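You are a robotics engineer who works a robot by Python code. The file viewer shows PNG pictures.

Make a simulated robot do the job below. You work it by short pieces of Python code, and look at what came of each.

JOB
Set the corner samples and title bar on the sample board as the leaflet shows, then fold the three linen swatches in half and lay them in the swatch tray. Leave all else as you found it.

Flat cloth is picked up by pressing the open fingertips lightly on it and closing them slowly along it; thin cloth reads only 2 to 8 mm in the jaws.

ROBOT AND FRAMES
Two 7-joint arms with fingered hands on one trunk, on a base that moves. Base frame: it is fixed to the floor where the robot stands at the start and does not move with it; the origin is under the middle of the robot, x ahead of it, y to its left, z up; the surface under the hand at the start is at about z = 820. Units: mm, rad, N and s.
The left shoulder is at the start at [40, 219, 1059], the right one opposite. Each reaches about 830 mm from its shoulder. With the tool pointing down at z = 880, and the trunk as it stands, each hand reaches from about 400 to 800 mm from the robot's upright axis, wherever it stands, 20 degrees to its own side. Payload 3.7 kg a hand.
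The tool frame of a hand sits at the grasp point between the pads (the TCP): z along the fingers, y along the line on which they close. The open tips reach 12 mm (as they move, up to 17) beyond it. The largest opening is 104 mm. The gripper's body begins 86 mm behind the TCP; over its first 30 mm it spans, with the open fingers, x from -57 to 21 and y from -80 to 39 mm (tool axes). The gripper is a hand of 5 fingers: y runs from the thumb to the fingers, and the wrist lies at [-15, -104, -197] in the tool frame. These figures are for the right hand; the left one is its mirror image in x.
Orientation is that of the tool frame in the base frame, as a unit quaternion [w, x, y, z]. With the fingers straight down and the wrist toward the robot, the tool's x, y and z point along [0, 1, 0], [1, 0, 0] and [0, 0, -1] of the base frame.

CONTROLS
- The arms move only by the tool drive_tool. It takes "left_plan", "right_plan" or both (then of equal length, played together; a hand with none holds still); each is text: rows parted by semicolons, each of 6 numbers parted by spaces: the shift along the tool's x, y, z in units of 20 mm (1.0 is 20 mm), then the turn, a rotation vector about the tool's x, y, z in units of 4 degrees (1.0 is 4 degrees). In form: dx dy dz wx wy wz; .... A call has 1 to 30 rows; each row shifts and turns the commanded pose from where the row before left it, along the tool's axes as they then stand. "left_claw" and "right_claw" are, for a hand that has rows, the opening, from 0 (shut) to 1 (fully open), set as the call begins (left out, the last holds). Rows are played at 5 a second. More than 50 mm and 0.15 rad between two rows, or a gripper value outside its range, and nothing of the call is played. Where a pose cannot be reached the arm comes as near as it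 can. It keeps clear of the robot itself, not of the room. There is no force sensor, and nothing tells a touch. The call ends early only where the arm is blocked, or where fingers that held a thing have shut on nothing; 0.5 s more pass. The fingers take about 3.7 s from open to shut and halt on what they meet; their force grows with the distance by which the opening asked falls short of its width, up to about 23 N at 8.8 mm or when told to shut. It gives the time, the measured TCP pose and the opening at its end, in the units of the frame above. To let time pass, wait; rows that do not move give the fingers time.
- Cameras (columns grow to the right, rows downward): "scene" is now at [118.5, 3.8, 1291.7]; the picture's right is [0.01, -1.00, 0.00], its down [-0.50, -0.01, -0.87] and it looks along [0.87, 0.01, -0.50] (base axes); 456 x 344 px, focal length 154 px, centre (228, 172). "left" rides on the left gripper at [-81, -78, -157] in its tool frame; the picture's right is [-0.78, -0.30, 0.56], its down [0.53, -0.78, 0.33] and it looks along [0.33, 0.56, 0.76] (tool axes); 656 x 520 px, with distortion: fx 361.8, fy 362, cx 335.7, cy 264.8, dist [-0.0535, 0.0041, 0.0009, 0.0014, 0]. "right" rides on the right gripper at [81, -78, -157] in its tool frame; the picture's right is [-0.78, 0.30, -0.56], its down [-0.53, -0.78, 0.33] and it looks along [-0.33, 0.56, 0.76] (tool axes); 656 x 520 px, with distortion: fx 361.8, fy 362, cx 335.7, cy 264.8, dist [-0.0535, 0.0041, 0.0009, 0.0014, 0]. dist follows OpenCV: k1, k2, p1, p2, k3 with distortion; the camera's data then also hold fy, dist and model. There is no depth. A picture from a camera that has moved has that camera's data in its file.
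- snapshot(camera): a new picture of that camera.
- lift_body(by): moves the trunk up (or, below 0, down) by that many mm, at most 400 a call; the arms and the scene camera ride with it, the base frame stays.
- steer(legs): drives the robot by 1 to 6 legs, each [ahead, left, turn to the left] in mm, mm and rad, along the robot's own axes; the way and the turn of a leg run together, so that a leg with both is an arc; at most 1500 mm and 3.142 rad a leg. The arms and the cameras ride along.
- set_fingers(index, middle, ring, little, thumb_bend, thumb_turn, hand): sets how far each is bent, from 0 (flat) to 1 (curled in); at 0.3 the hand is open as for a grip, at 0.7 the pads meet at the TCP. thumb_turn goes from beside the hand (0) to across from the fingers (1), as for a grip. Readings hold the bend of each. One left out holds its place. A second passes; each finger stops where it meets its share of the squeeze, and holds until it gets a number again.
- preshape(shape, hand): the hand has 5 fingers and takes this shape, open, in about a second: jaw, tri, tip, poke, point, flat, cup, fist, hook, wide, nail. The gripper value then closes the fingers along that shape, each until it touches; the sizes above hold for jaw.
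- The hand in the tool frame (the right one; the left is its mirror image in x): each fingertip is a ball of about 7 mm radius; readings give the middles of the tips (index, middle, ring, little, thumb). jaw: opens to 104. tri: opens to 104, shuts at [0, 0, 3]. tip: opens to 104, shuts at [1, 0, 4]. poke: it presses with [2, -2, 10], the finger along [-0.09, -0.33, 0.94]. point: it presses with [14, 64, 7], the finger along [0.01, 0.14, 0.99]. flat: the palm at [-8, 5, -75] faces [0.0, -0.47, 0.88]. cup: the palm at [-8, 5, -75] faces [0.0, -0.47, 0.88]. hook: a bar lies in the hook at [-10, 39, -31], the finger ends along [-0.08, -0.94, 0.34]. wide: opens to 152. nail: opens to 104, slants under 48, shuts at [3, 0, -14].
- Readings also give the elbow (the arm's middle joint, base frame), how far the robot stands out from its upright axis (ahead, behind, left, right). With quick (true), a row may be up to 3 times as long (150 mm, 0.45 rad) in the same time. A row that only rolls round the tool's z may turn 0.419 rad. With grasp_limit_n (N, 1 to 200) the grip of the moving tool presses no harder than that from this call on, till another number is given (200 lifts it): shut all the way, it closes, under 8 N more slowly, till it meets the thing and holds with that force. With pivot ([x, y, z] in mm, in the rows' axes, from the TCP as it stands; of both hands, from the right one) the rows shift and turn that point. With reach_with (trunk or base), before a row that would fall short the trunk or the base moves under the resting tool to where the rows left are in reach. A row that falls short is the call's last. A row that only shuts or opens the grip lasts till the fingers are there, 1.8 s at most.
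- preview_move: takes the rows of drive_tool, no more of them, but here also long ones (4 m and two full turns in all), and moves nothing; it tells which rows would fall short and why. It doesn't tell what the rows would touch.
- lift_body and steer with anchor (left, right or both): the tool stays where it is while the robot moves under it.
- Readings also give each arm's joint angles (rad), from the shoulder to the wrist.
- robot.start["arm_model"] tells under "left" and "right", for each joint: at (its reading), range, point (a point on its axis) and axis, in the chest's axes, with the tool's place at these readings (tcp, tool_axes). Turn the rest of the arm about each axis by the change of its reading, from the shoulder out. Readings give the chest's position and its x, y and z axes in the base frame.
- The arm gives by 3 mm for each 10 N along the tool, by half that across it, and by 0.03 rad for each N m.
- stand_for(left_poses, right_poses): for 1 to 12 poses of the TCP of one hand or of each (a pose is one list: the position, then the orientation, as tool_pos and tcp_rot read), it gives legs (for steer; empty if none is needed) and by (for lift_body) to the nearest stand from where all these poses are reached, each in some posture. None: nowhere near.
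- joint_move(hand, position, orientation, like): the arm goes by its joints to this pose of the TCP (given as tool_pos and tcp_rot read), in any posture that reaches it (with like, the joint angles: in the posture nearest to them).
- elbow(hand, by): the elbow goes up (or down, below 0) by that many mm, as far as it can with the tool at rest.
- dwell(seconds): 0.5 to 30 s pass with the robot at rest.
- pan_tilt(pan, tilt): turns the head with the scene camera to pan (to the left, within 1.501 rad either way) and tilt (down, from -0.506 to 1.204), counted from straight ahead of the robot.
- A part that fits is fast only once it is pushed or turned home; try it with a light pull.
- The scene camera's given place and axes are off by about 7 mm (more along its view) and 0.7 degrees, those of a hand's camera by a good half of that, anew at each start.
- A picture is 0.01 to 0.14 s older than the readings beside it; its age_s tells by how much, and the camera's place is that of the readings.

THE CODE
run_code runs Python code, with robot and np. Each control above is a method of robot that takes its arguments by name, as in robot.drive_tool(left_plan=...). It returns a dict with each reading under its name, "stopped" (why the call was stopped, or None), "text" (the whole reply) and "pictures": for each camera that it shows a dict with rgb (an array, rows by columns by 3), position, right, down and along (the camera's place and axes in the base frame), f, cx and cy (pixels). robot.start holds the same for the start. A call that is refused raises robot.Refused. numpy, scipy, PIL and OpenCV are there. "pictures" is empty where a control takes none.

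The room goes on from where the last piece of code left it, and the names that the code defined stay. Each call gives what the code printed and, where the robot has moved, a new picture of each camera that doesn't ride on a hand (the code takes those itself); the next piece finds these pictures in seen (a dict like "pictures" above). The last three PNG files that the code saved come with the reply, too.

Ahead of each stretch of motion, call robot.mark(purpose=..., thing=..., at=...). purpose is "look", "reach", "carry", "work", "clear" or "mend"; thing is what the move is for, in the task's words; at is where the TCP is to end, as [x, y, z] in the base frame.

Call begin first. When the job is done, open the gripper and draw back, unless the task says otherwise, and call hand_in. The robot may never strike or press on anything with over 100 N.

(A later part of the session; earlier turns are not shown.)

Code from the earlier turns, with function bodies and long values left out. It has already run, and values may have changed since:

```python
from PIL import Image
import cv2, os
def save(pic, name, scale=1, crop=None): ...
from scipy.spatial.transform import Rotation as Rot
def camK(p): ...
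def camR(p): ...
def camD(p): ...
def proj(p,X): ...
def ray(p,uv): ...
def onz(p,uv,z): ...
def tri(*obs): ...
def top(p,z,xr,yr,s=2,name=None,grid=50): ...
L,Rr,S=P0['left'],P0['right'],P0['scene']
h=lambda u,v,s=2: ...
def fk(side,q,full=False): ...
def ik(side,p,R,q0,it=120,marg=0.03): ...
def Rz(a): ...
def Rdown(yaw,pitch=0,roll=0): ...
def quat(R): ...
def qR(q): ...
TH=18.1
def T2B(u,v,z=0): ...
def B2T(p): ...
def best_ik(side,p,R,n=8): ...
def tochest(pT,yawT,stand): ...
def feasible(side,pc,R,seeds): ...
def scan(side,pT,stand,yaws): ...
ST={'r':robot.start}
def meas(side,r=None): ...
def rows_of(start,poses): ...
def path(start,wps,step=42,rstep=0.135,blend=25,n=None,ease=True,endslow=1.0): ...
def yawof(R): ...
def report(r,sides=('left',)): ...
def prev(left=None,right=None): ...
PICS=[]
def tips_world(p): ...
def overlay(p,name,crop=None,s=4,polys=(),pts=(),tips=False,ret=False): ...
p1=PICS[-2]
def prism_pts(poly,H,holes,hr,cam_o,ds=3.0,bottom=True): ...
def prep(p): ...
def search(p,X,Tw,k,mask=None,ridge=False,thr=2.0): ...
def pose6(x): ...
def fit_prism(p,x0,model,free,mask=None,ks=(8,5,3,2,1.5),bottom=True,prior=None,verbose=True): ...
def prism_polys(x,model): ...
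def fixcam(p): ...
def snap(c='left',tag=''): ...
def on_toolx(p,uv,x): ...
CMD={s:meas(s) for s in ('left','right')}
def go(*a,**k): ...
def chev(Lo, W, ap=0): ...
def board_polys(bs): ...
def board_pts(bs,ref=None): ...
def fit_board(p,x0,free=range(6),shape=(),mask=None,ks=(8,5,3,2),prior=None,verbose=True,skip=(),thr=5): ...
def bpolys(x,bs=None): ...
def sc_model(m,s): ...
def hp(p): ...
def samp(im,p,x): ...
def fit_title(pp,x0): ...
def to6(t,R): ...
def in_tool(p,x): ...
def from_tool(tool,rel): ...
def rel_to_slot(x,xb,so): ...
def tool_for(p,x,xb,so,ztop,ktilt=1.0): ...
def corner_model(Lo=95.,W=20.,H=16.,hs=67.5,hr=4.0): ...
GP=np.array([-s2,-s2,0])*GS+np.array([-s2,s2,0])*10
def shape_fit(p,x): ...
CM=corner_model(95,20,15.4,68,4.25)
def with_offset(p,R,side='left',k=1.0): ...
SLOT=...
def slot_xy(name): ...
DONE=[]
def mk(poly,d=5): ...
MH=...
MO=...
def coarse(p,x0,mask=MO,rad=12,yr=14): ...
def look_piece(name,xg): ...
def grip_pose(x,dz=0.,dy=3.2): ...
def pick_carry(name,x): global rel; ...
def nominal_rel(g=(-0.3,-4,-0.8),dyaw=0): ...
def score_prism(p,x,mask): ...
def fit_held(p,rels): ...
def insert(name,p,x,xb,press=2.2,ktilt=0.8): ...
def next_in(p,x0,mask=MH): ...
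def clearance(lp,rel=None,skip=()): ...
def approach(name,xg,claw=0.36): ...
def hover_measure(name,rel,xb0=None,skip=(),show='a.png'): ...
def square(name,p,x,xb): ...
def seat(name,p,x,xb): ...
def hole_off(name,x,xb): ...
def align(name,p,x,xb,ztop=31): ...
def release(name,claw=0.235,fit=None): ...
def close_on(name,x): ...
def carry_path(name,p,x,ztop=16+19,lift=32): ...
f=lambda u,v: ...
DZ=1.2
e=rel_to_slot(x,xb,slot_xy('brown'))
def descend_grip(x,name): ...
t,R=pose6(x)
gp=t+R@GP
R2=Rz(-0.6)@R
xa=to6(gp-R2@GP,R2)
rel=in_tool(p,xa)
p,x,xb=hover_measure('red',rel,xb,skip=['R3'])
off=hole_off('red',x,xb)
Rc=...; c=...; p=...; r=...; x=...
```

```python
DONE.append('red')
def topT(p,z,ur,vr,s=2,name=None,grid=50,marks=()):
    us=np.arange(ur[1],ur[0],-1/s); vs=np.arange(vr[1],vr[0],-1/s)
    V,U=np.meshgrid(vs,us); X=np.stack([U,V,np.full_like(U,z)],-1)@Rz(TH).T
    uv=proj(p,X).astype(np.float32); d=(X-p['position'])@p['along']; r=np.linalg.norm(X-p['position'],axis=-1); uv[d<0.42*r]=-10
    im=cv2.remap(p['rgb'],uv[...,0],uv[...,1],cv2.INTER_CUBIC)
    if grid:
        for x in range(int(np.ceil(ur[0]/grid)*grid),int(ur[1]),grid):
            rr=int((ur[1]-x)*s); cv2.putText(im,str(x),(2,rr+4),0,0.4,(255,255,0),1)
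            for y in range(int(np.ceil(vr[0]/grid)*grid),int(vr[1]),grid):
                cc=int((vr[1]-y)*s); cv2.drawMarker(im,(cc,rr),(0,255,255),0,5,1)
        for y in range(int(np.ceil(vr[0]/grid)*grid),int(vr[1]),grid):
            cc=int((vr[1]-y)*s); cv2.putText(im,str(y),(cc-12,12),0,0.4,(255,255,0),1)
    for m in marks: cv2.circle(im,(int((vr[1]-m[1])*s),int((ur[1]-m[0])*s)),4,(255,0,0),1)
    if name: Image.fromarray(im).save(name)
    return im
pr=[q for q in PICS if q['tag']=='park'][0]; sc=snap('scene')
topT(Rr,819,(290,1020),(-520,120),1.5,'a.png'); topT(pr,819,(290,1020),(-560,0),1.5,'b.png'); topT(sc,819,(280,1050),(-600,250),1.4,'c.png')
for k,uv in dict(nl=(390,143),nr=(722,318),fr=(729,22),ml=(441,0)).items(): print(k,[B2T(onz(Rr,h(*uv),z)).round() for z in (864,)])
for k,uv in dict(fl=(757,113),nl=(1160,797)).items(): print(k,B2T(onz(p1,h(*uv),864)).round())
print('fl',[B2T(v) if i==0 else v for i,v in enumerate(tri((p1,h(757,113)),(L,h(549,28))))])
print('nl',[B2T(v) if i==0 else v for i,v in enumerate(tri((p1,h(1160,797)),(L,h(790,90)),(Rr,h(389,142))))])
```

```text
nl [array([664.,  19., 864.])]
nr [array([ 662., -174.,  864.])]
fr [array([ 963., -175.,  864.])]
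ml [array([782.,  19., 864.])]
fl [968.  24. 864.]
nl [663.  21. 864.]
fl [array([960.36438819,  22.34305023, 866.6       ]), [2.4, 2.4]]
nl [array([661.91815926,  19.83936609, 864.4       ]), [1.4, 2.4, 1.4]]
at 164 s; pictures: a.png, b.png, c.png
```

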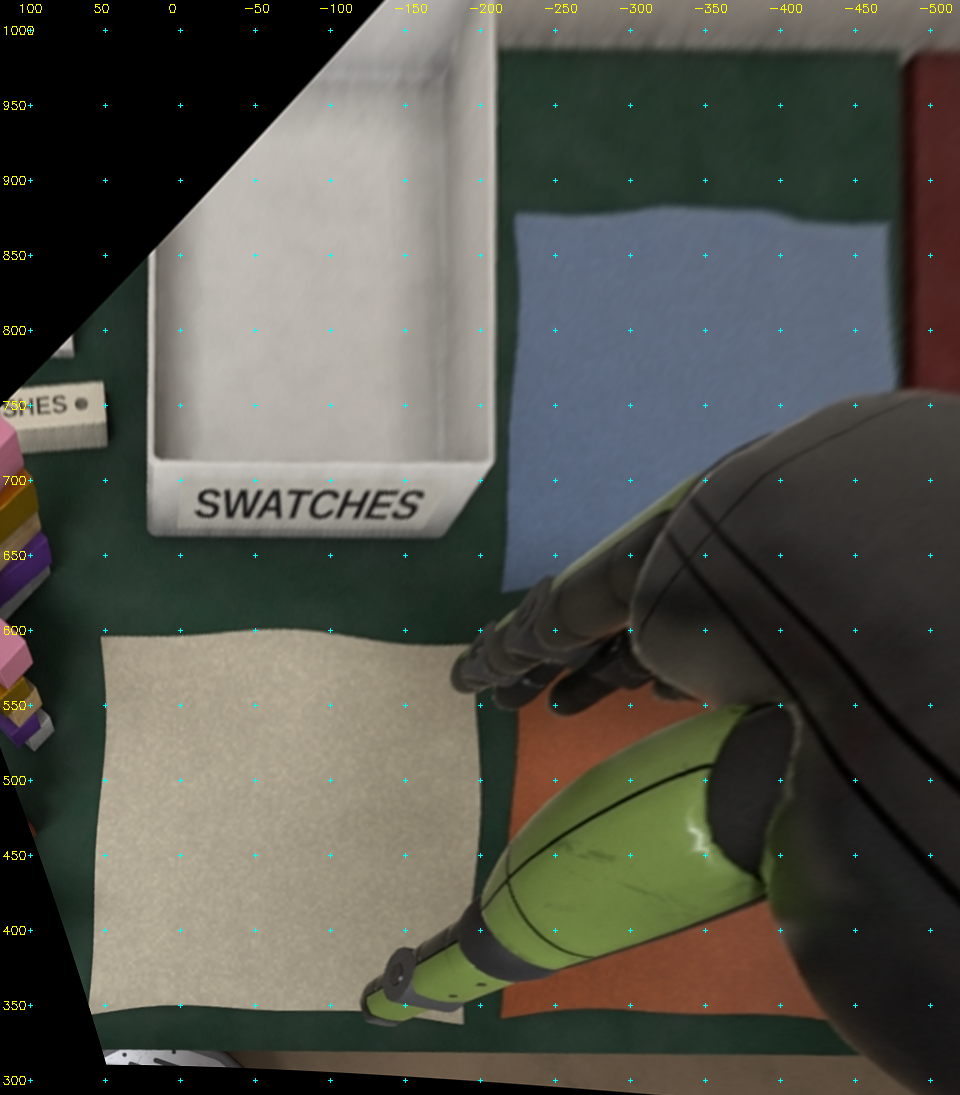

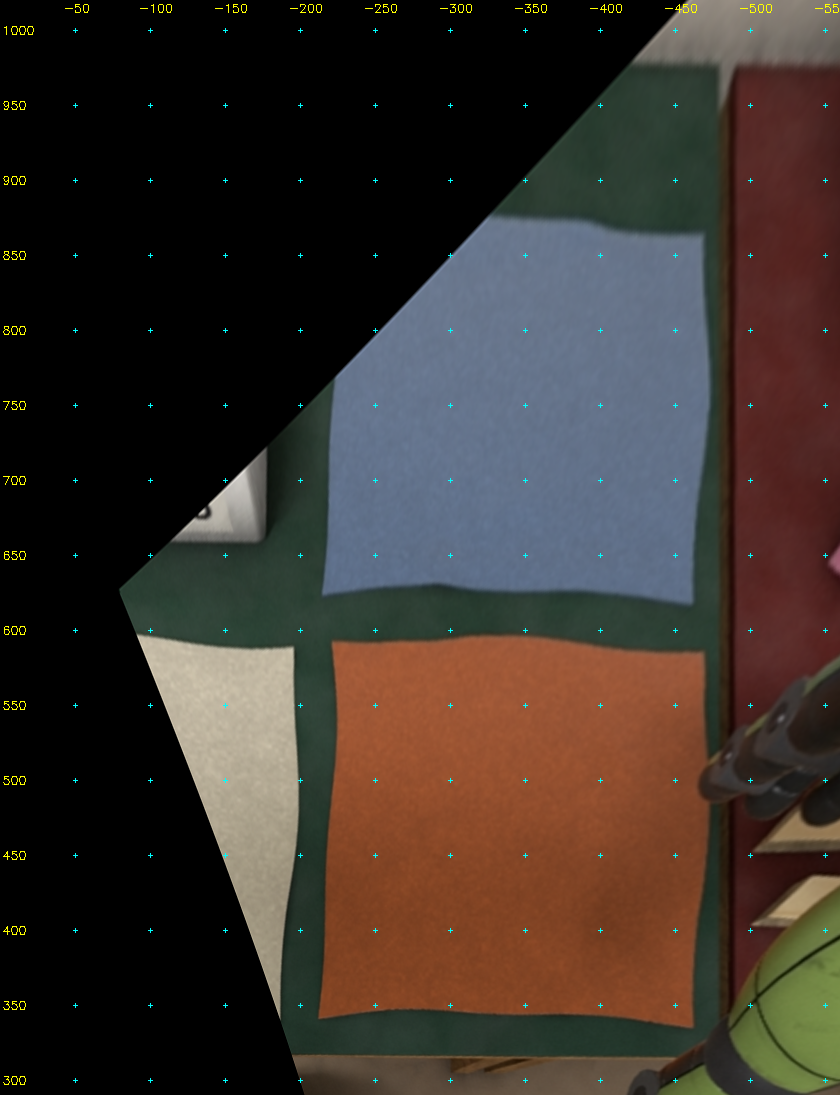

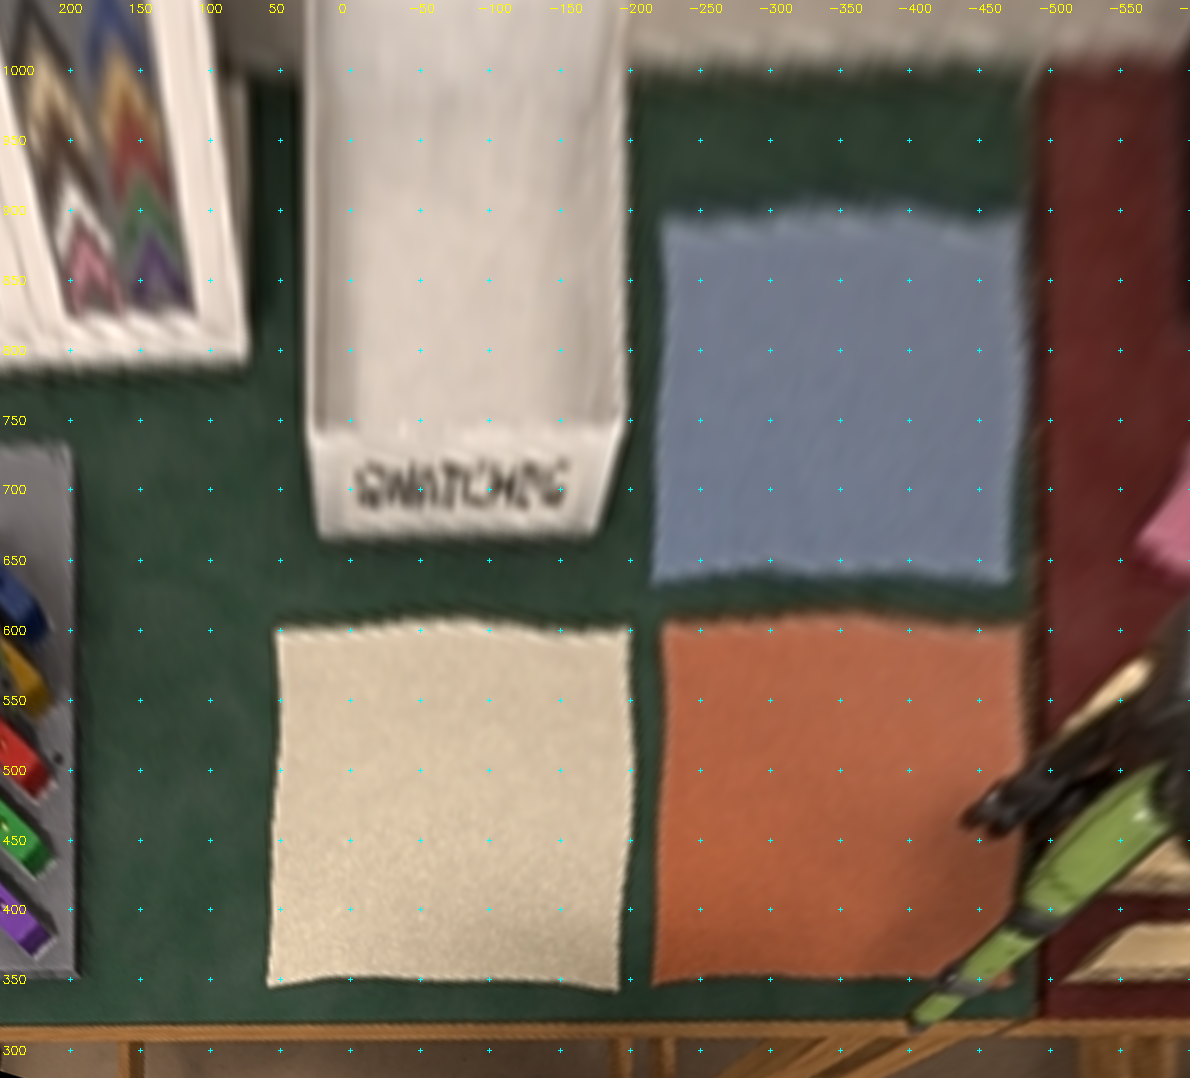

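```python
def Rpinch(side,yaw,roll=0,pitch=0):
    # yaw, roll in the table frame: roll>0 points the fingers away from the robot (+u); pitch about u
    return Rot.from_euler('y',-roll,degrees=True).as_matrix()@Rot.from_euler('x',pitch,degrees=True).as_matrix()@Rdown(yaw)
def chest_pose(pT,RT,stand):
    u0,v0,hd,zc=stand; return Rz(-hd)@(np.array(pT,float)-[u0,v0,zc]),Rz(-hd)@RT
sL=[[0.6,0.8,-0.4,1.6,1.6,-1.3,-0.8],[1.3,0.2,-1.2,1.3,1.8,-1.2,-0.6]]; sR=[[1.3,0.5,-1.2,1.4,-1.5,1.2,-3.0+0.3],[1.3,0.5,-1.2,1.4,1.6,-1.2,-0.6],[0.6,0.8,-0.4,1.6,1.6,-1.3,-0.8]]
def reach(side,pT,RT,stand):
    pc,R=chest_pose(pT,RT,stand); best=None
    for q0 in (sL if side=='left' else sR):
        q,e=ik(side,pc,R,q0,it=60,marg=0.05)
        if best is None or e<best[1]-0.5: best=(q,e)
    return best
print('right now',ST['r']['right_joint angles'])
for stand in [(110,-150,0,1040),(110,-150,10,1040),(140,-150,5,1040),(140,-100,5,1040)]:
    print(stand)
    for nm,(uc,vc,z,yaw,roll) in dict(cream=(469,-71,830,90,0),orange=(467,-342,830,90,0),blue=(750,-343,830,90,0),blue2=(750,-343,830,80,20),trayhi=(805,-20,985,65,25),traylo=(805,-125,850,65,25),traylo2=(805,-125,850,80,35)).items():
        a=reach('left',[uc-80,vc,z],Rpinch('left',-yaw,roll),stand); b=reach('right',[uc+80,vc,z],Rpinch('right',yaw,roll),stand)
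        print('  %8s'%nm,'L',round(a[1]),a[0].round(1),'R',round(b[1]),b[0].round(1))
```

```text
right now [1.963, 1.119, -1.546, 2.208, -1.782, 1.473, -2.044]
(110, -150, 0, 1040)
     cream L 0 [ 0.7  0.7 -0.7  2.4  1.5 -1.5 -0.2] R 0 [ 1.3  0.3 -1.3  1.6  1.5 -1.2 -0.4]
    orange L 0 [ 1.  -0.1 -1.1  1.9  1.  -1.5  0.1] R 0 [ 1.2  1.  -1.1  1.8  1.9 -1.3 -0.9]
      blue L 6 [ 1.5 -0.4 -1.6  0.3  2.1 -1.1 -1. ] R 64 [ 1.5  0.1 -0.8  0.1  1.4 -1.5 -1.6]
     blue2 L 0 [ 1.2 -0.2 -1.   1.1  0.9 -1.1 -0.5] R 3 [ 1.5  0.2 -1.   0.1  1.7 -1.2 -1.7]
    trayhi L 0 [ 1.3  0.5 -0.6  1.5  1.2 -1.4 -0.6] R 66 [ 1.7 -0.4 -0.9  0.1  1.2 -0.8 -0.9]
    traylo L 0 [ 1.   0.3 -0.8  1.5  0.9 -1.1 -0.5] R 31 [ 1.4 -0.1 -0.9  0.3  1.3 -0.8 -1.1]
   traylo2 L 0 [ 1.   0.3 -0.8  1.5  1.  -1.1 -0.8] R 26 [ 1.4 -0.1 -0.9  0.3  1.3 -0.8 -1.5]
(110, -150, 10, 1040)
     cream L 0 [ 0.8  0.5 -0.8  2.3  1.4 -1.6 -0.3] R 0 [ 1.3  0.5 -1.2  1.8  1.5 -1.2 -0.2]
    orange L 0 [ 1.  -0.3 -1.2  1.7  1.  -1.5 -0. ] R 0 [ 1.1  1.3 -1.   1.9  1.9 -1.2 -0.9]
      blue L 44 [ 1.5 -0.4 -1.5  0.6  1.9 -1.  -0.9] R 40 [ 1.5  0.3 -0.7  0.1  1.4 -1.6 -1.7]
     blue2 L 1 [ 1.5 -0.4 -1.6  0.8  1.5 -0.8 -0.5] R 0 [ 1.3  0.7 -1.   0.8  1.7 -1.2 -1.4]
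    trayhi L 0 [ 1.3  0.3 -0.7  1.3  1.2 -1.3 -0.7] R 31 [ 1.7 -0.2 -0.8  0.1  1.2 -0.9 -0.9]
    traylo L 0 [ 1.1  0.1 -0.8  1.3  0.9 -1.1 -0.6] R 0 [ 1.4  0.2 -1.1  0.5  1.5 -0.8 -1. ]
   traylo2 L 0 [ 1.1  0.1 -0.9  1.3  1.  -1.1 -0.9] R 0 [ 1.4  0.2 -1.1  0.6  1.5 -0.8 -1.3]
(140, -150, 5, 1040)
     cream L 0 [ 0.7  0.6 -0.7  2.4  1.4 -1.6 -0.2] R 0 [ 1.3  0.4 -1.3  1.8  1.5 -1.2 -0.2]
    orange L 0 [ 0.9 -0.2 -1.2  1.9  0.9 -1.5  0.1] R 0 [ 1.1  1.2 -1.1  2.   1.9 -1.2 -0.8]
      blue L 7 [ 1.5 -0.4 -1.6  0.6  2.  -1.1 -0.9] R 31 [ 1.5  0.2 -0.7  0.1  1.4 -1.6 -1.6]
     blue2 L 0 [ 1.2 -0.3 -1.   1.1  0.9 -1.1 -0.5] R 0 [ 1.3  0.6 -1.   0.9  1.7 -1.1 -1.3]
    trayhi L 0 [ 1.3  0.4 -0.7  1.5  1.2 -1.4 -0.5] R 23 [ 1.7 -0.3 -0.8  0.1  1.2 -0.9 -0.9]
    traylo L 0 [ 1.   0.3 -0.8  1.6  0.9 -1.2 -0.4] R 0 [ 1.4  0.1 -1.1  0.6  1.4 -0.8 -0.8]
   traylo2 L 0 [ 1.   0.3 -0.8  1.6  0.9 -1.1 -0.8] R 0 [ 1.4  0.2 -1.1  0.7  1.4 -0.8 -1.2]
(140, -100, 5, 1040)
     cream L 0 [ 0.8  0.5 -0.9  2.4  1.3 -1.6 -0.1] R 0 [ 1.3  0.6 -1.2  1.9  1.5 -1.2 -0.3]
    orange L 0 [ 1.  -0.4 -1.2  1.7  0.9 -1.5  0.1] R 0 [ 1.1  1.3 -1.   1.9  2.  -1.3 -1. ]
      blue L 35 [ 1.5 -0.4 -1.5  0.6  1.9 -1.  -0.7] R 37 [ 1.5  0.3 -0.7  0.1  1.4 -1.6 -1.7]
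     blue2 L 0 [ 1.4 -0.4 -1.3  0.9  1.1 -0.9 -0.4] R 0 [ 1.3  0.7 -1.   0.8  1.8 -1.2 -1.4]
    trayhi L 0 [ 1.3  0.3 -0.7  1.5  1.1 -1.4 -0.5] R 5 [ 1.7 -0.2 -1.1  0.1  1.5 -0.9 -1. ]
    traylo L 0 [ 1.   0.1 -0.9  1.5  0.8 -1.1 -0.4] R 0 [ 1.4  0.3 -1.1  0.7  1.4 -0.8 -0.9]
   traylo2 L 0 [ 1.   0.2 -0.9  1.5  0.9 -1.1 -0.7] R 0 [ 1.3  0.3 -1.1  0.8  1.5 -0.8 -1.2]
at 164 s; pictures: none, as the robot has not moved
```

```python
c,Rc=CMD['left']
robot.mark(purpose='clear',thing='sample board',at=[390,300,980])
lp=path(CMD['left'],[(c+[0,0,70],Rc),([390,300,980],Rdown(-45))],blend=35); print(prev(left=lp))
r=go(left=lp)
robot.mark(purpose='look',thing='linen swatches',at=[390,300,980])
r=robot.pan_tilt(pan=0.0,tilt=0.88); ST['r']=r
sc=snap('scene'); save(sc,'s.png',3); p=snap('left','board done'); save(p,'l.png',2); print(sc['position'])
```

```text
every row is in reach
left fingertips at the last pose, as now bent (base frame): [[397.0, 280.0, 974.0], [410.0, 293.0, 975.0], [405.0, 320.0, 1043.0], [413.0, 329.0, 1048.0], [377.0, 314.0, 974.0]]
left t 166.2 stop None pos [390.3 299.3 979.1] err [ 0.3 -0.7 -0.9] rot err [-0.17 -0.19  0.18] w 26.2 q [-0.44, 1.86, 0.98, 1.88, 2.13, -1.33, -0.18] chest z 964.3
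[ 102.2    0.4 1164.6]
at 167 s; pictures: scene, s.png, l.png
```

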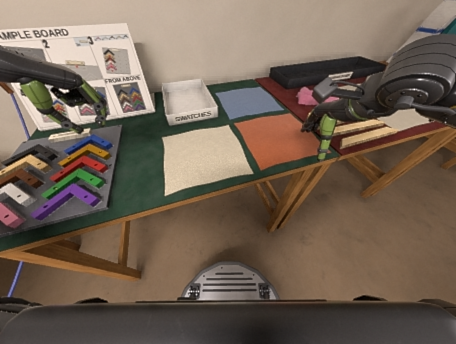

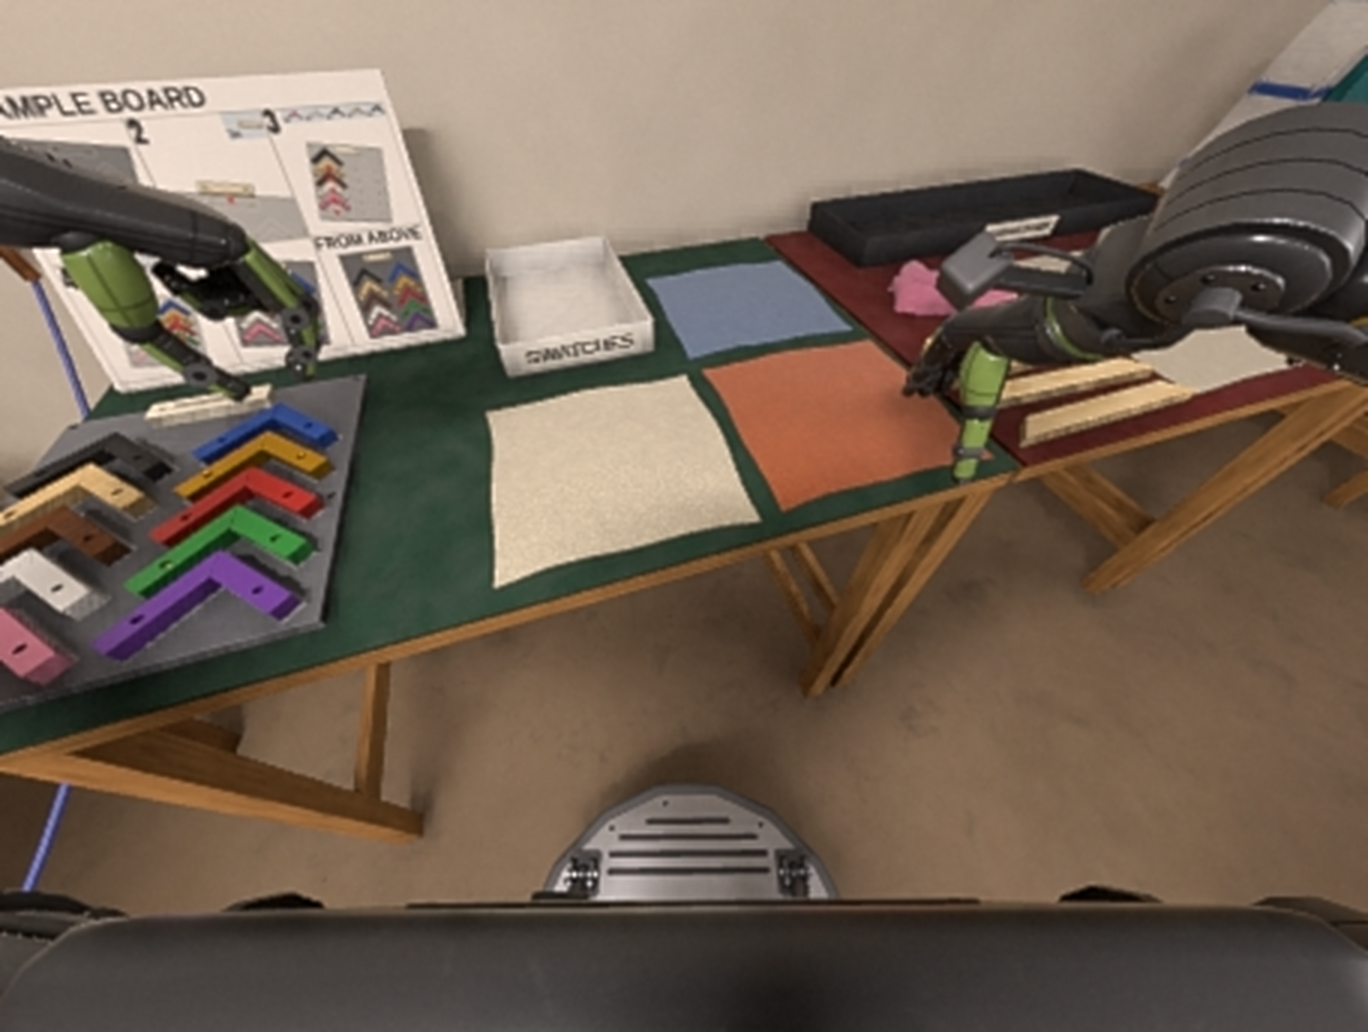

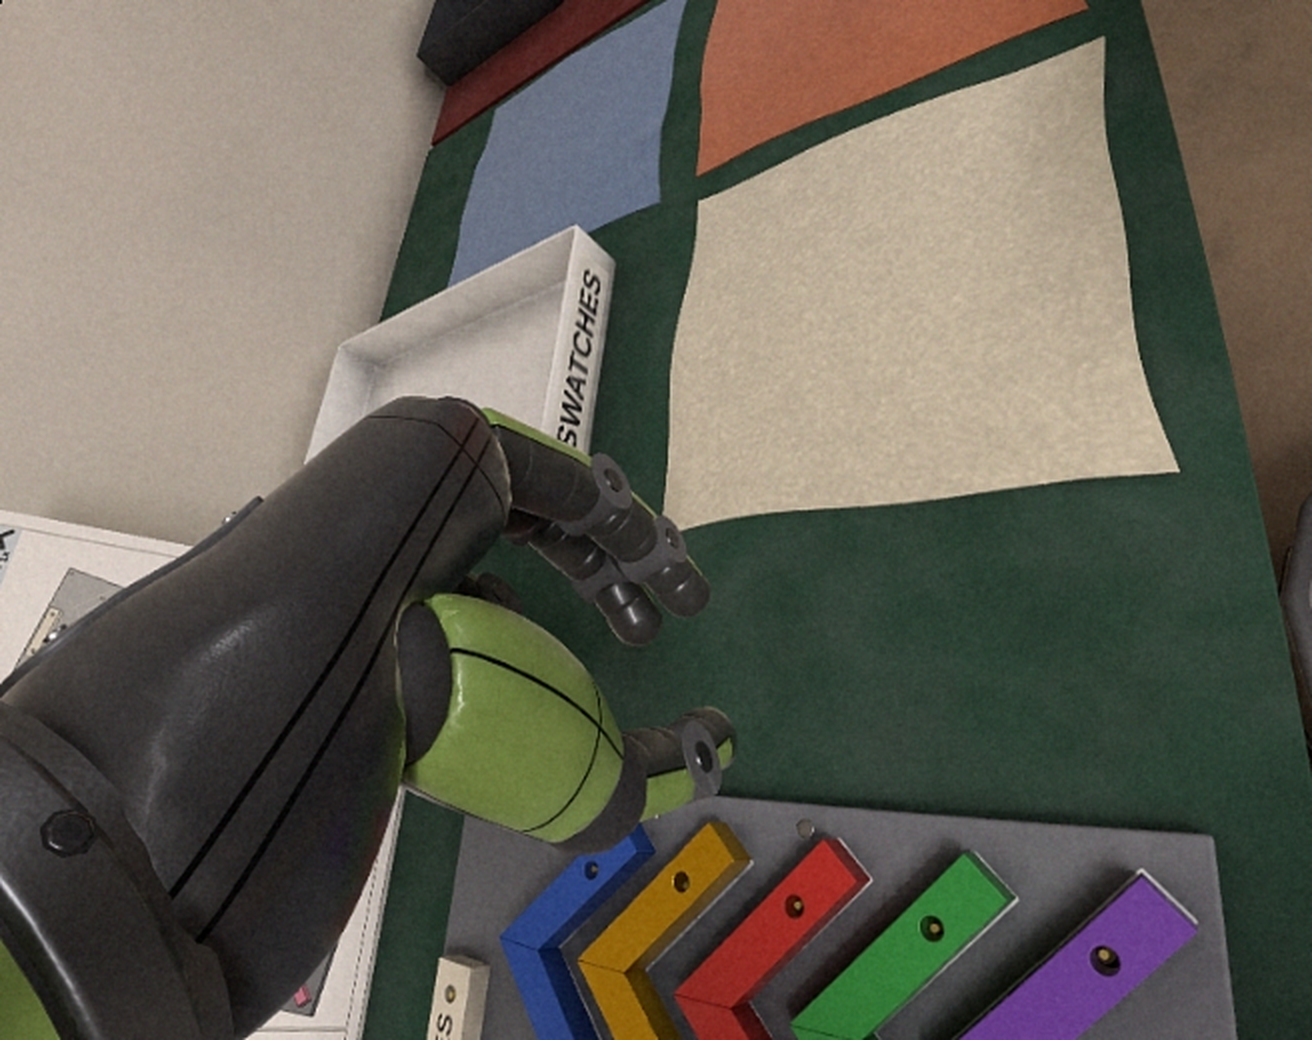

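```python
g3=lambda u,v:h(u,v,3)
print('leg right',B2T(onz(sc,g3(808,694),0)).round(),B2T(onz(sc,g3(824,694),0)).round(),'leg left',B2T(onz(sc,g3(422,836),0)).round(),B2T(onz(sc,g3(420,812),0)).round())
for z in (150,250,350,450): print(z,[onz(sc,g3(*uv),z).round().tolist() for uv in [(685,783),(620,803),(575,845),(548,892),(836,895)]])
for z in (1060,1000,900,820): print('chest edge',z,onz(sc,g3(685,903),z).round())
ph_=[q for q in PICS if q['tag']=='hover purple'][-1]
for z in (150,250,350,450): print(z,[onz(ph_,f(*uv),z).round().tolist() for uv in [(1110,470),(1103,585),(1150,400),(1160,725)]])
for z in (150,250,350,450): print('R',z,[onz(Rr,h(*uv),z).round().tolist() for uv in [(178,1007),(55,1015),(300,1025)]],[onz(pr,h(*uv),z).round().tolist() for uv in [(0,890),(75,965),(100,1038)]])
```

```text
leg right [ 375. -445.    0.] [ 363. -483.    0.] leg left [363. 458.   0.] [410. 464.   0.]
150 [[275.0, -0.0, 150.0], [241.0, 123.0, 150.0], [177.0, 198.0, 150.0], [111.0, 234.0, 150.0], [107.0, -257.0, 150.0]]
250 [[258.0, -0.0, 250.0], [228.0, 111.0, 250.0], [169.0, 178.0, 250.0], [110.0, 211.0, 250.0], [107.0, -232.0, 250.0]]
350 [[241.0, 0.0, 350.0], [214.0, 99.0, 350.0], [162.0, 159.0, 350.0], [109.0, 188.0, 350.0], [106.0, -206.0, 350.0]]
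450 [[224.0, 0.0, 450.0], [200.0, 87.0, 450.0], [155.0, 139.0, 450.0], [109.0, 165.0, 450.0], [106.0, -181.0, 450.0]]
chest edge 1060 [ 102.    0. 1060.]
chest edge 1000 [ 101.    0. 1000.]
chest edge 900 [101.   0. 900.]
chest edge 820 [100.   0. 820.]
150 [[248.0, 59.0, 150.0], [210.0, 146.0, 150.0], [250.0, -9.0, 150.0], [134.0, 220.0, 150.0]]
250 [[241.0, 90.0, 250.0], [208.0, 168.0, 250.0], [243.0, 31.0, 250.0], [141.0, 233.0, 250.0]]
350 [[235.0, 122.0, 350.0], [206.0, 190.0, 350.0], [237.0, 70.0, 350.0], [148.0, 246.0, 350.0]]
450 [[229.0, 154.0, 450.0], [205.0, 211.0, 450.0], [230.0, 110.0, 450.0], [155.0, 259.0, 450.0]]
R 150 [[207.0, 26.0, 150.0], [168.0, 124.0, 150.0], [227.0, -97.0, 150.0]] [[253.0, -47.0, 150.0], [218.0, -145.0, 150.0], [169.0, -202.0, 150.0]]
R 250 [[221.0, 38.0, 250.0], [186.0, 125.0, 250.0], [239.0, -73.0, 250.0]] [[263.0, -58.0, 250.0], [231.0, -146.0, 250.0], [187.0, -197.0, 250.0]]
R 350 [[235.0, 49.0, 350.0], [204.0, 127.0, 350.0], [251.0, -48.0, 350.0]] [[273.0, -68.0, 350.0], [245.0, -146.0, 350.0], [206.0, -191.0, 350.0]]
R 450 [[249.0, 61.0, 450.0], [223.0, 128.0, 450.0], [263.0, -24.0, 450.0]] [[283.0, -78.0, 450.0], [258.0, -147.0, 450.0], [224.0, -186.0, 450.0]]
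at 167 s; pictures: none, as the robot has not moved
```

```python
sL=[[0.9,0.4,-0.8,1.5,1.3,-1.3,-0.5]]; sR=[[1.3,0.5,-1.1,1.2,1.5,-1.1,-0.8]]
def min_roll(side,pT,yaw,stand):
    for roll in range(0,45,5):
        q,e=reach(side,pT,Rpinch(side,yaw if side=='right' else -yaw,roll),stand)
        if e<1 and q[3]>0.45: return roll
    return 99
for stand in [(160,-120,0,1060),(160,-120,5,1060),(160,-150,5,1060),(160,-150,10,1060),(160,-180,10,1060),(150,-180,15,1060),(160,-150,10,1110)]:
    out=[]
    for nm,(uc,vc,z,yaw) in dict(orange=(467,-342,830,90),blue=(750,-343,830,90),bluehi=(750,-343,985,85),hi=(803,-140,960,80),lo=(803,-30,850,80)).items():
        out.append('%s %d/%d'%(nm,min_roll('left',[uc-80,vc,z],yaw,stand),min_roll('right',[uc+80,vc,z],yaw,stand)))
    print(stand,out)
```

```text
(160, -120, 0, 1060) ['orange 0/0', 'blue 0/20', 'bluehi 0/20', 'hi 0/30', 'lo 0/40']
(160, -120, 5, 1060) ['orange 0/0', 'blue 10/10', 'bluehi 10/15', 'hi 0/25', 'lo 0/30']
(160, -150, 5, 1060) ['orange 0/0', 'blue 0/10', 'bluehi 0/10', 'hi 0/25', 'lo 0/35']
(160, -150, 10, 1060) ['orange 0/0', 'blue 15/5', 'bluehi 15/5', 'hi 0/20', 'lo 0/30']
(160, -180, 10, 1060) ['orange 0/0', 'blue 5/5', 'bluehi 5/5', 'hi 0/20', 'lo 0/30']
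(150, -180, 15, 1060) ['orange 0/0', 'blue 20/5', 'bluehi 20/5', 'hi 0/20', 'lo 0/30']
(160, -150, 10, 1110) ['orange 0/0', 'blue 15/5', 'bluehi 10/5', 'hi 0/20', 'lo 0/30']
at 167 s; pictures: none, as the robot has not moved
```

```python
goal=T2B(160,-150)[:2]; th=np.radians(TH+8)
x0,y0,h0=ST['r']['robot x, y, heading']; dth=th-h0
leg=(Rz(-np.degrees(h0+dth/2))[:2,:2]@(goal-[x0,y0]))/(2*np.sin(dth/2)/dth)
print(leg,dth)
robot.mark(purpose='reach',thing='linen swatches',at=T2B(389,-71,910).round().tolist())
r=robot.lift_body(by=96); ST['r']=r
r=robot.steer(legs=[[float(leg[0]),float(leg[1]),float(dth)]]); ST['r']=r; print(r['text'])
CMD={s:meas(s) for s in ('left','right')}
print(B2T([*r['robot x, y, heading'][:2],0]),np.degrees(r['robot x, y, heading'][2])-TH)
sc=snap('scene'); save(sc,'s.png',3); pl=snap('left','stand2'); pr=snap('right','stand2')
topT(sc,819,(280,1050),(-600,550),1.1,'c.png')
```

```text
[ 173.6299461 -137.3331466] 0.45453093477052003
time_s: 171.3
left_tool_pos: [421.8, 347.8, 1073.8]
left_tcp_rot: [0.0, 0.813, 0.583, 0.001]
left_gripper_width: 26.3
left_shape: tri
left_bend: [0.61, 0.6, 0.95, 0.96, 0.59, 1.0]
left_fingertips: [[-8.5, 18.6, 3.5], [7.2, 20.1, 4.4], [25.2, -7.0, -56.0], [37.0, -8.2, -62.1], [0.1, -21.4, 2.6]]
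left_joint angles: [-0.443, 1.859, 0.986, 1.883, 2.122, -1.325, -0.175]
left_elbow: [58.9, 414.8, 1151.9]
right_tool_pos: [687.7, -111.5, 986.3]
right_tcp_rot: [0.0, 0.53, 0.848, 0.0]
right_gripper_width: 103.7
right_shape: jaw
right_bend: [0.3, 0.3, 0.3, 0.3, 0.3, 0.97]
right_fingertips: [[6.3, 57.8, 2.9], [-10.8, 59.2, 3.9], [-28.1, 59.1, 0.4], [-43.6, 56.5, -19.2], [0.3, -58.8, 2.3]]
right_joint angles: [1.958, 1.119, -1.543, 2.208, -1.784, 1.473, -2.044]
right_elbow: [583.9, -457.0, 1120.1]
trunk travel left (down, up): [-298.0, 174.0]
robot x, y, heading: [198.4, -91.4, 0.456]
stands out: [510.0, 400.0, 590.0, 560.0]
chest position: [201.7, -92.2, 1059.9]
chest axes: [[0.8986, 0.4388, -0.0012], [-0.4388, 0.8986, 0.0], [0.0011, 0.0006, 1.0]]
head pan, tilt: [0.0, 0.878]
[ 160.18649549 -148.51534151    0.        ] 8.026875457965538
at 171 s; pictures: scene, s.png, c.png
```

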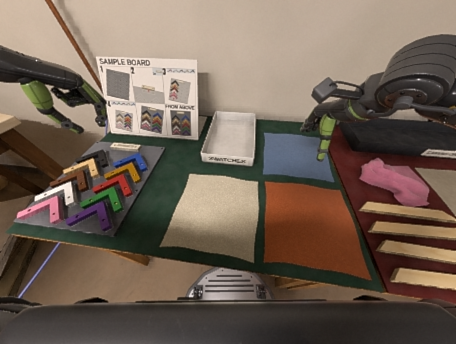

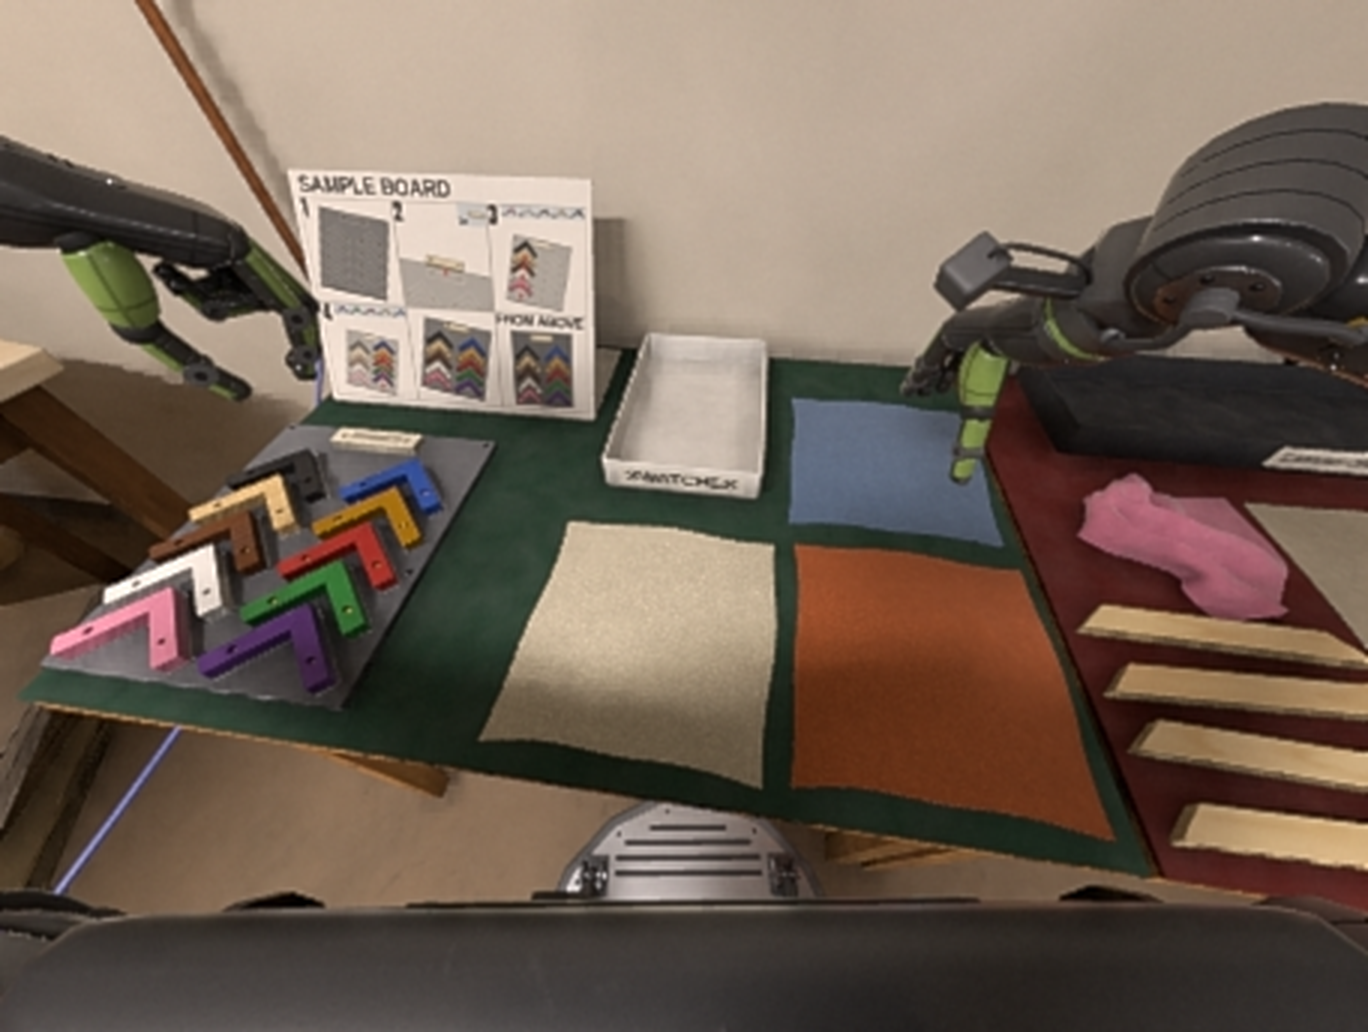

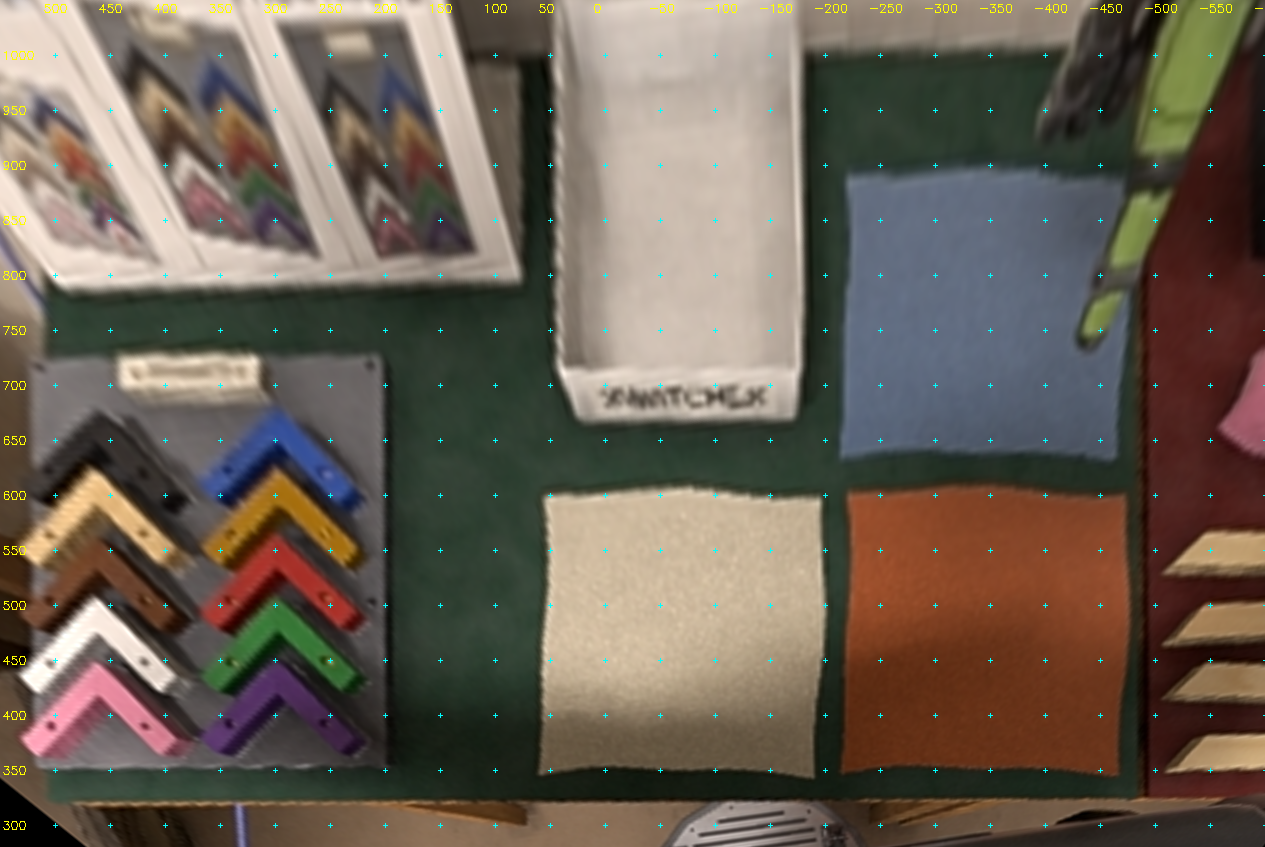

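```python
def RT2B(RT): return Rz(TH)@RT
def PT(side,u,v,z,yaw=90,roll=0,lean=0):
    sg=1 if side=='right' else -1
    return T2B(u,v,z),RT2B(Rpinch(side,sg*yaw,roll,sg*lean))
print('lean check: right z axis',B2T(PT('right',0,0,0,90,0,10)[1][:,2]).round(2),'roll',B2T(PT('right',0,0,0,90,20,0)[1][:,2]).round(2))
def chest_now():
    r=ST['r']; return np.array(r['chest position']),np.array(r['chest axes']).T
def ik_now(side,pose,q0):
    c,A=chest_now(); return ik(side,A.T@(pose[0]-c),A.T@pose[1],q0,marg=0.05)
def edges_of(p,z,ur,vr,test):
    im=topT(p,z,ur,vr,2,None,0).astype(float); m=test(im).astype(np.uint8)
    n,lab,st,_=cv2.connectedComponentsWithStats(m); m=lab==(1+st[1:,4].argmax()); out=[]
    for i in range(0,m.shape[0],20):
        j=np.where(m[i])[0]
        if len(j)>300: out.append((ur[1]-i/2,vr[1]-j[0]/2,vr[1]-j[-1]/2))
    return np.array(out),m
cream=lambda im:(im[...,0]>95)&(im[...,1]>0.8*im[...,0])&(im[...,2]>0.6*im[...,0])&(im[...,0]>im[...,2]+6)
pbd=[q for q in PICS if q['tag']=='board done'][0]
for nm,pp in (('L board done',pbd),('R start',Rr),('scene',sc),('L now',pl)):
    try:
        E,m=edges_of(pp,820,(325,620),(-212,80),cream); w=E[:,1]-E[:,2]; k=w>235; co=np.polyfit(E[k,0]-469,(E[k,1]+E[k,2])/2,1); print(nm,len(E),k.sum(),'width',w[k].mean().round(1),'mid',co.round(3),'u range',E[:,0].max(),E[:,0].min())
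    except Exception as ex: print(nm,ex)
hL=PT('left',389,-67,905); hR=PT('right',549,-73,905)
qL,e=ik_now('left',hL,sL[0]); print(qL.round(2),e); qR_,e=ik_now('right',hR,sR[0]); print(qR_.round(2),e)
print(prev(left=path(CMD['left'],[hL])))
```

```text
lean check: right z axis [ 0.    0.17 -0.98] roll [ 0.34  0.   -0.94]
L board done 25 25 width 252.8 mid [ -0.029 -70.831] u range 590.0 350.0
R start 25 15 width 249.9 mid [ -0.054 -70.773] u range 590.0 350.0
scene 25 24 width 250.6 mid [ -0.033 -69.644] u range 600.0 360.0
L now 16 14 width 253.8 mid [  0.012 -77.555] u range 590.0 440.0
[ 0.98  0.59 -0.73  2.46  1.63 -1.59 -0.03] 2.5354701071779084
[ 1.34  0.47 -1.15  1.92  1.5  -1.29 -0.04] 0.004800195037235157
every row is in reach
left fingertips at the last pose, as now bent (base frame): [[387.0, 36.0, 900.0], [403.0, 40.0, 900.0], [411.0, 71.0, 960.0], [422.0, 76.0, 966.0], [383.0, 77.0, 901.0]]
at 171 s; pictures: scene
```

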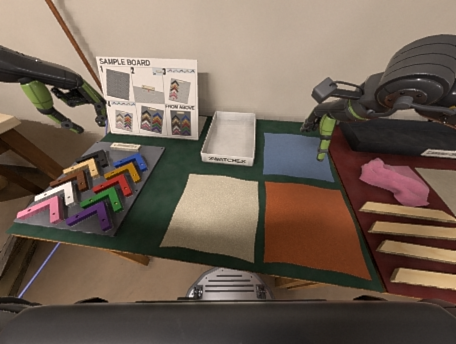

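```python
hL=PT('left',392,-68,885,yaw=92); hR=PT('right',550,-73,895,yaw=88)
qL,e=ik_now('left',hL,sL[0]); print(qL.round(2),e); qR_,e=ik_now('right',hR,sR[0]); print(qR_.round(2),e)
robot.mark(purpose='reach',thing='cream linen swatch',at=hR[0].round().tolist())
r=robot.preshape(shape='tri',hand='right'); ST['r']=r
try:
    r=robot.joint_move(hand='right',position=hR[0].tolist(),orientation=quat(hR[1]),like=qR_.tolist()); ST['r']=r; CMD['right']=hR; report(r,['right']); print(r['right_elbow'])
    robot.mark(purpose='reach',thing='cream linen swatch',at=hL[0].round().tolist())
    r=robot.joint_move(hand='left',position=hL[0].tolist(),orientation=quat(hL[1]),like=qL.tolist()); ST['r']=r; CMD['left']=hL; report(r,['left']); print(r['left_elbow'])
except robot.Refused as ex: print('refused',ex)
pl=snap('left','pre cream'); pr=snap('right','pre cream'); save(pl,'l.png',1.6); save(pr,'r.png',1.6); save(snap('scene'),'s.png',3)
```

```text
[ 0.9   0.59 -0.75  2.46  1.57 -1.59 -0.11] 0.0009490565694792389
[ 1.32  0.48 -1.17  1.94  1.46 -1.27 -0.  ] 0.007041254425862904
right t 178.5 stop None pos [545.6 101.2 895.2] err [ 0.1 -0.3  0.2] rot err [ 0.23  0.03 -0.23] w 102.1 q [1.31, 0.49, -1.15, 1.95, 1.45, -1.28, -0.0] chest z 1060.1
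[643.0, -268.0, 993.0]
left t 182.3 stop None pos [394.8  57.1 885.4] err [ 1.1 -0.1  0.4] rot err [-0.1  -0.13  0.23] w 26.3 q [0.92, 0.59, -0.76, 2.46, 1.57, -1.58, -0.09] chest z 1059.8
[268.9, 368.9, 906.8]
at 182 s; pictures: scene, l.png, r.png, s.png
```

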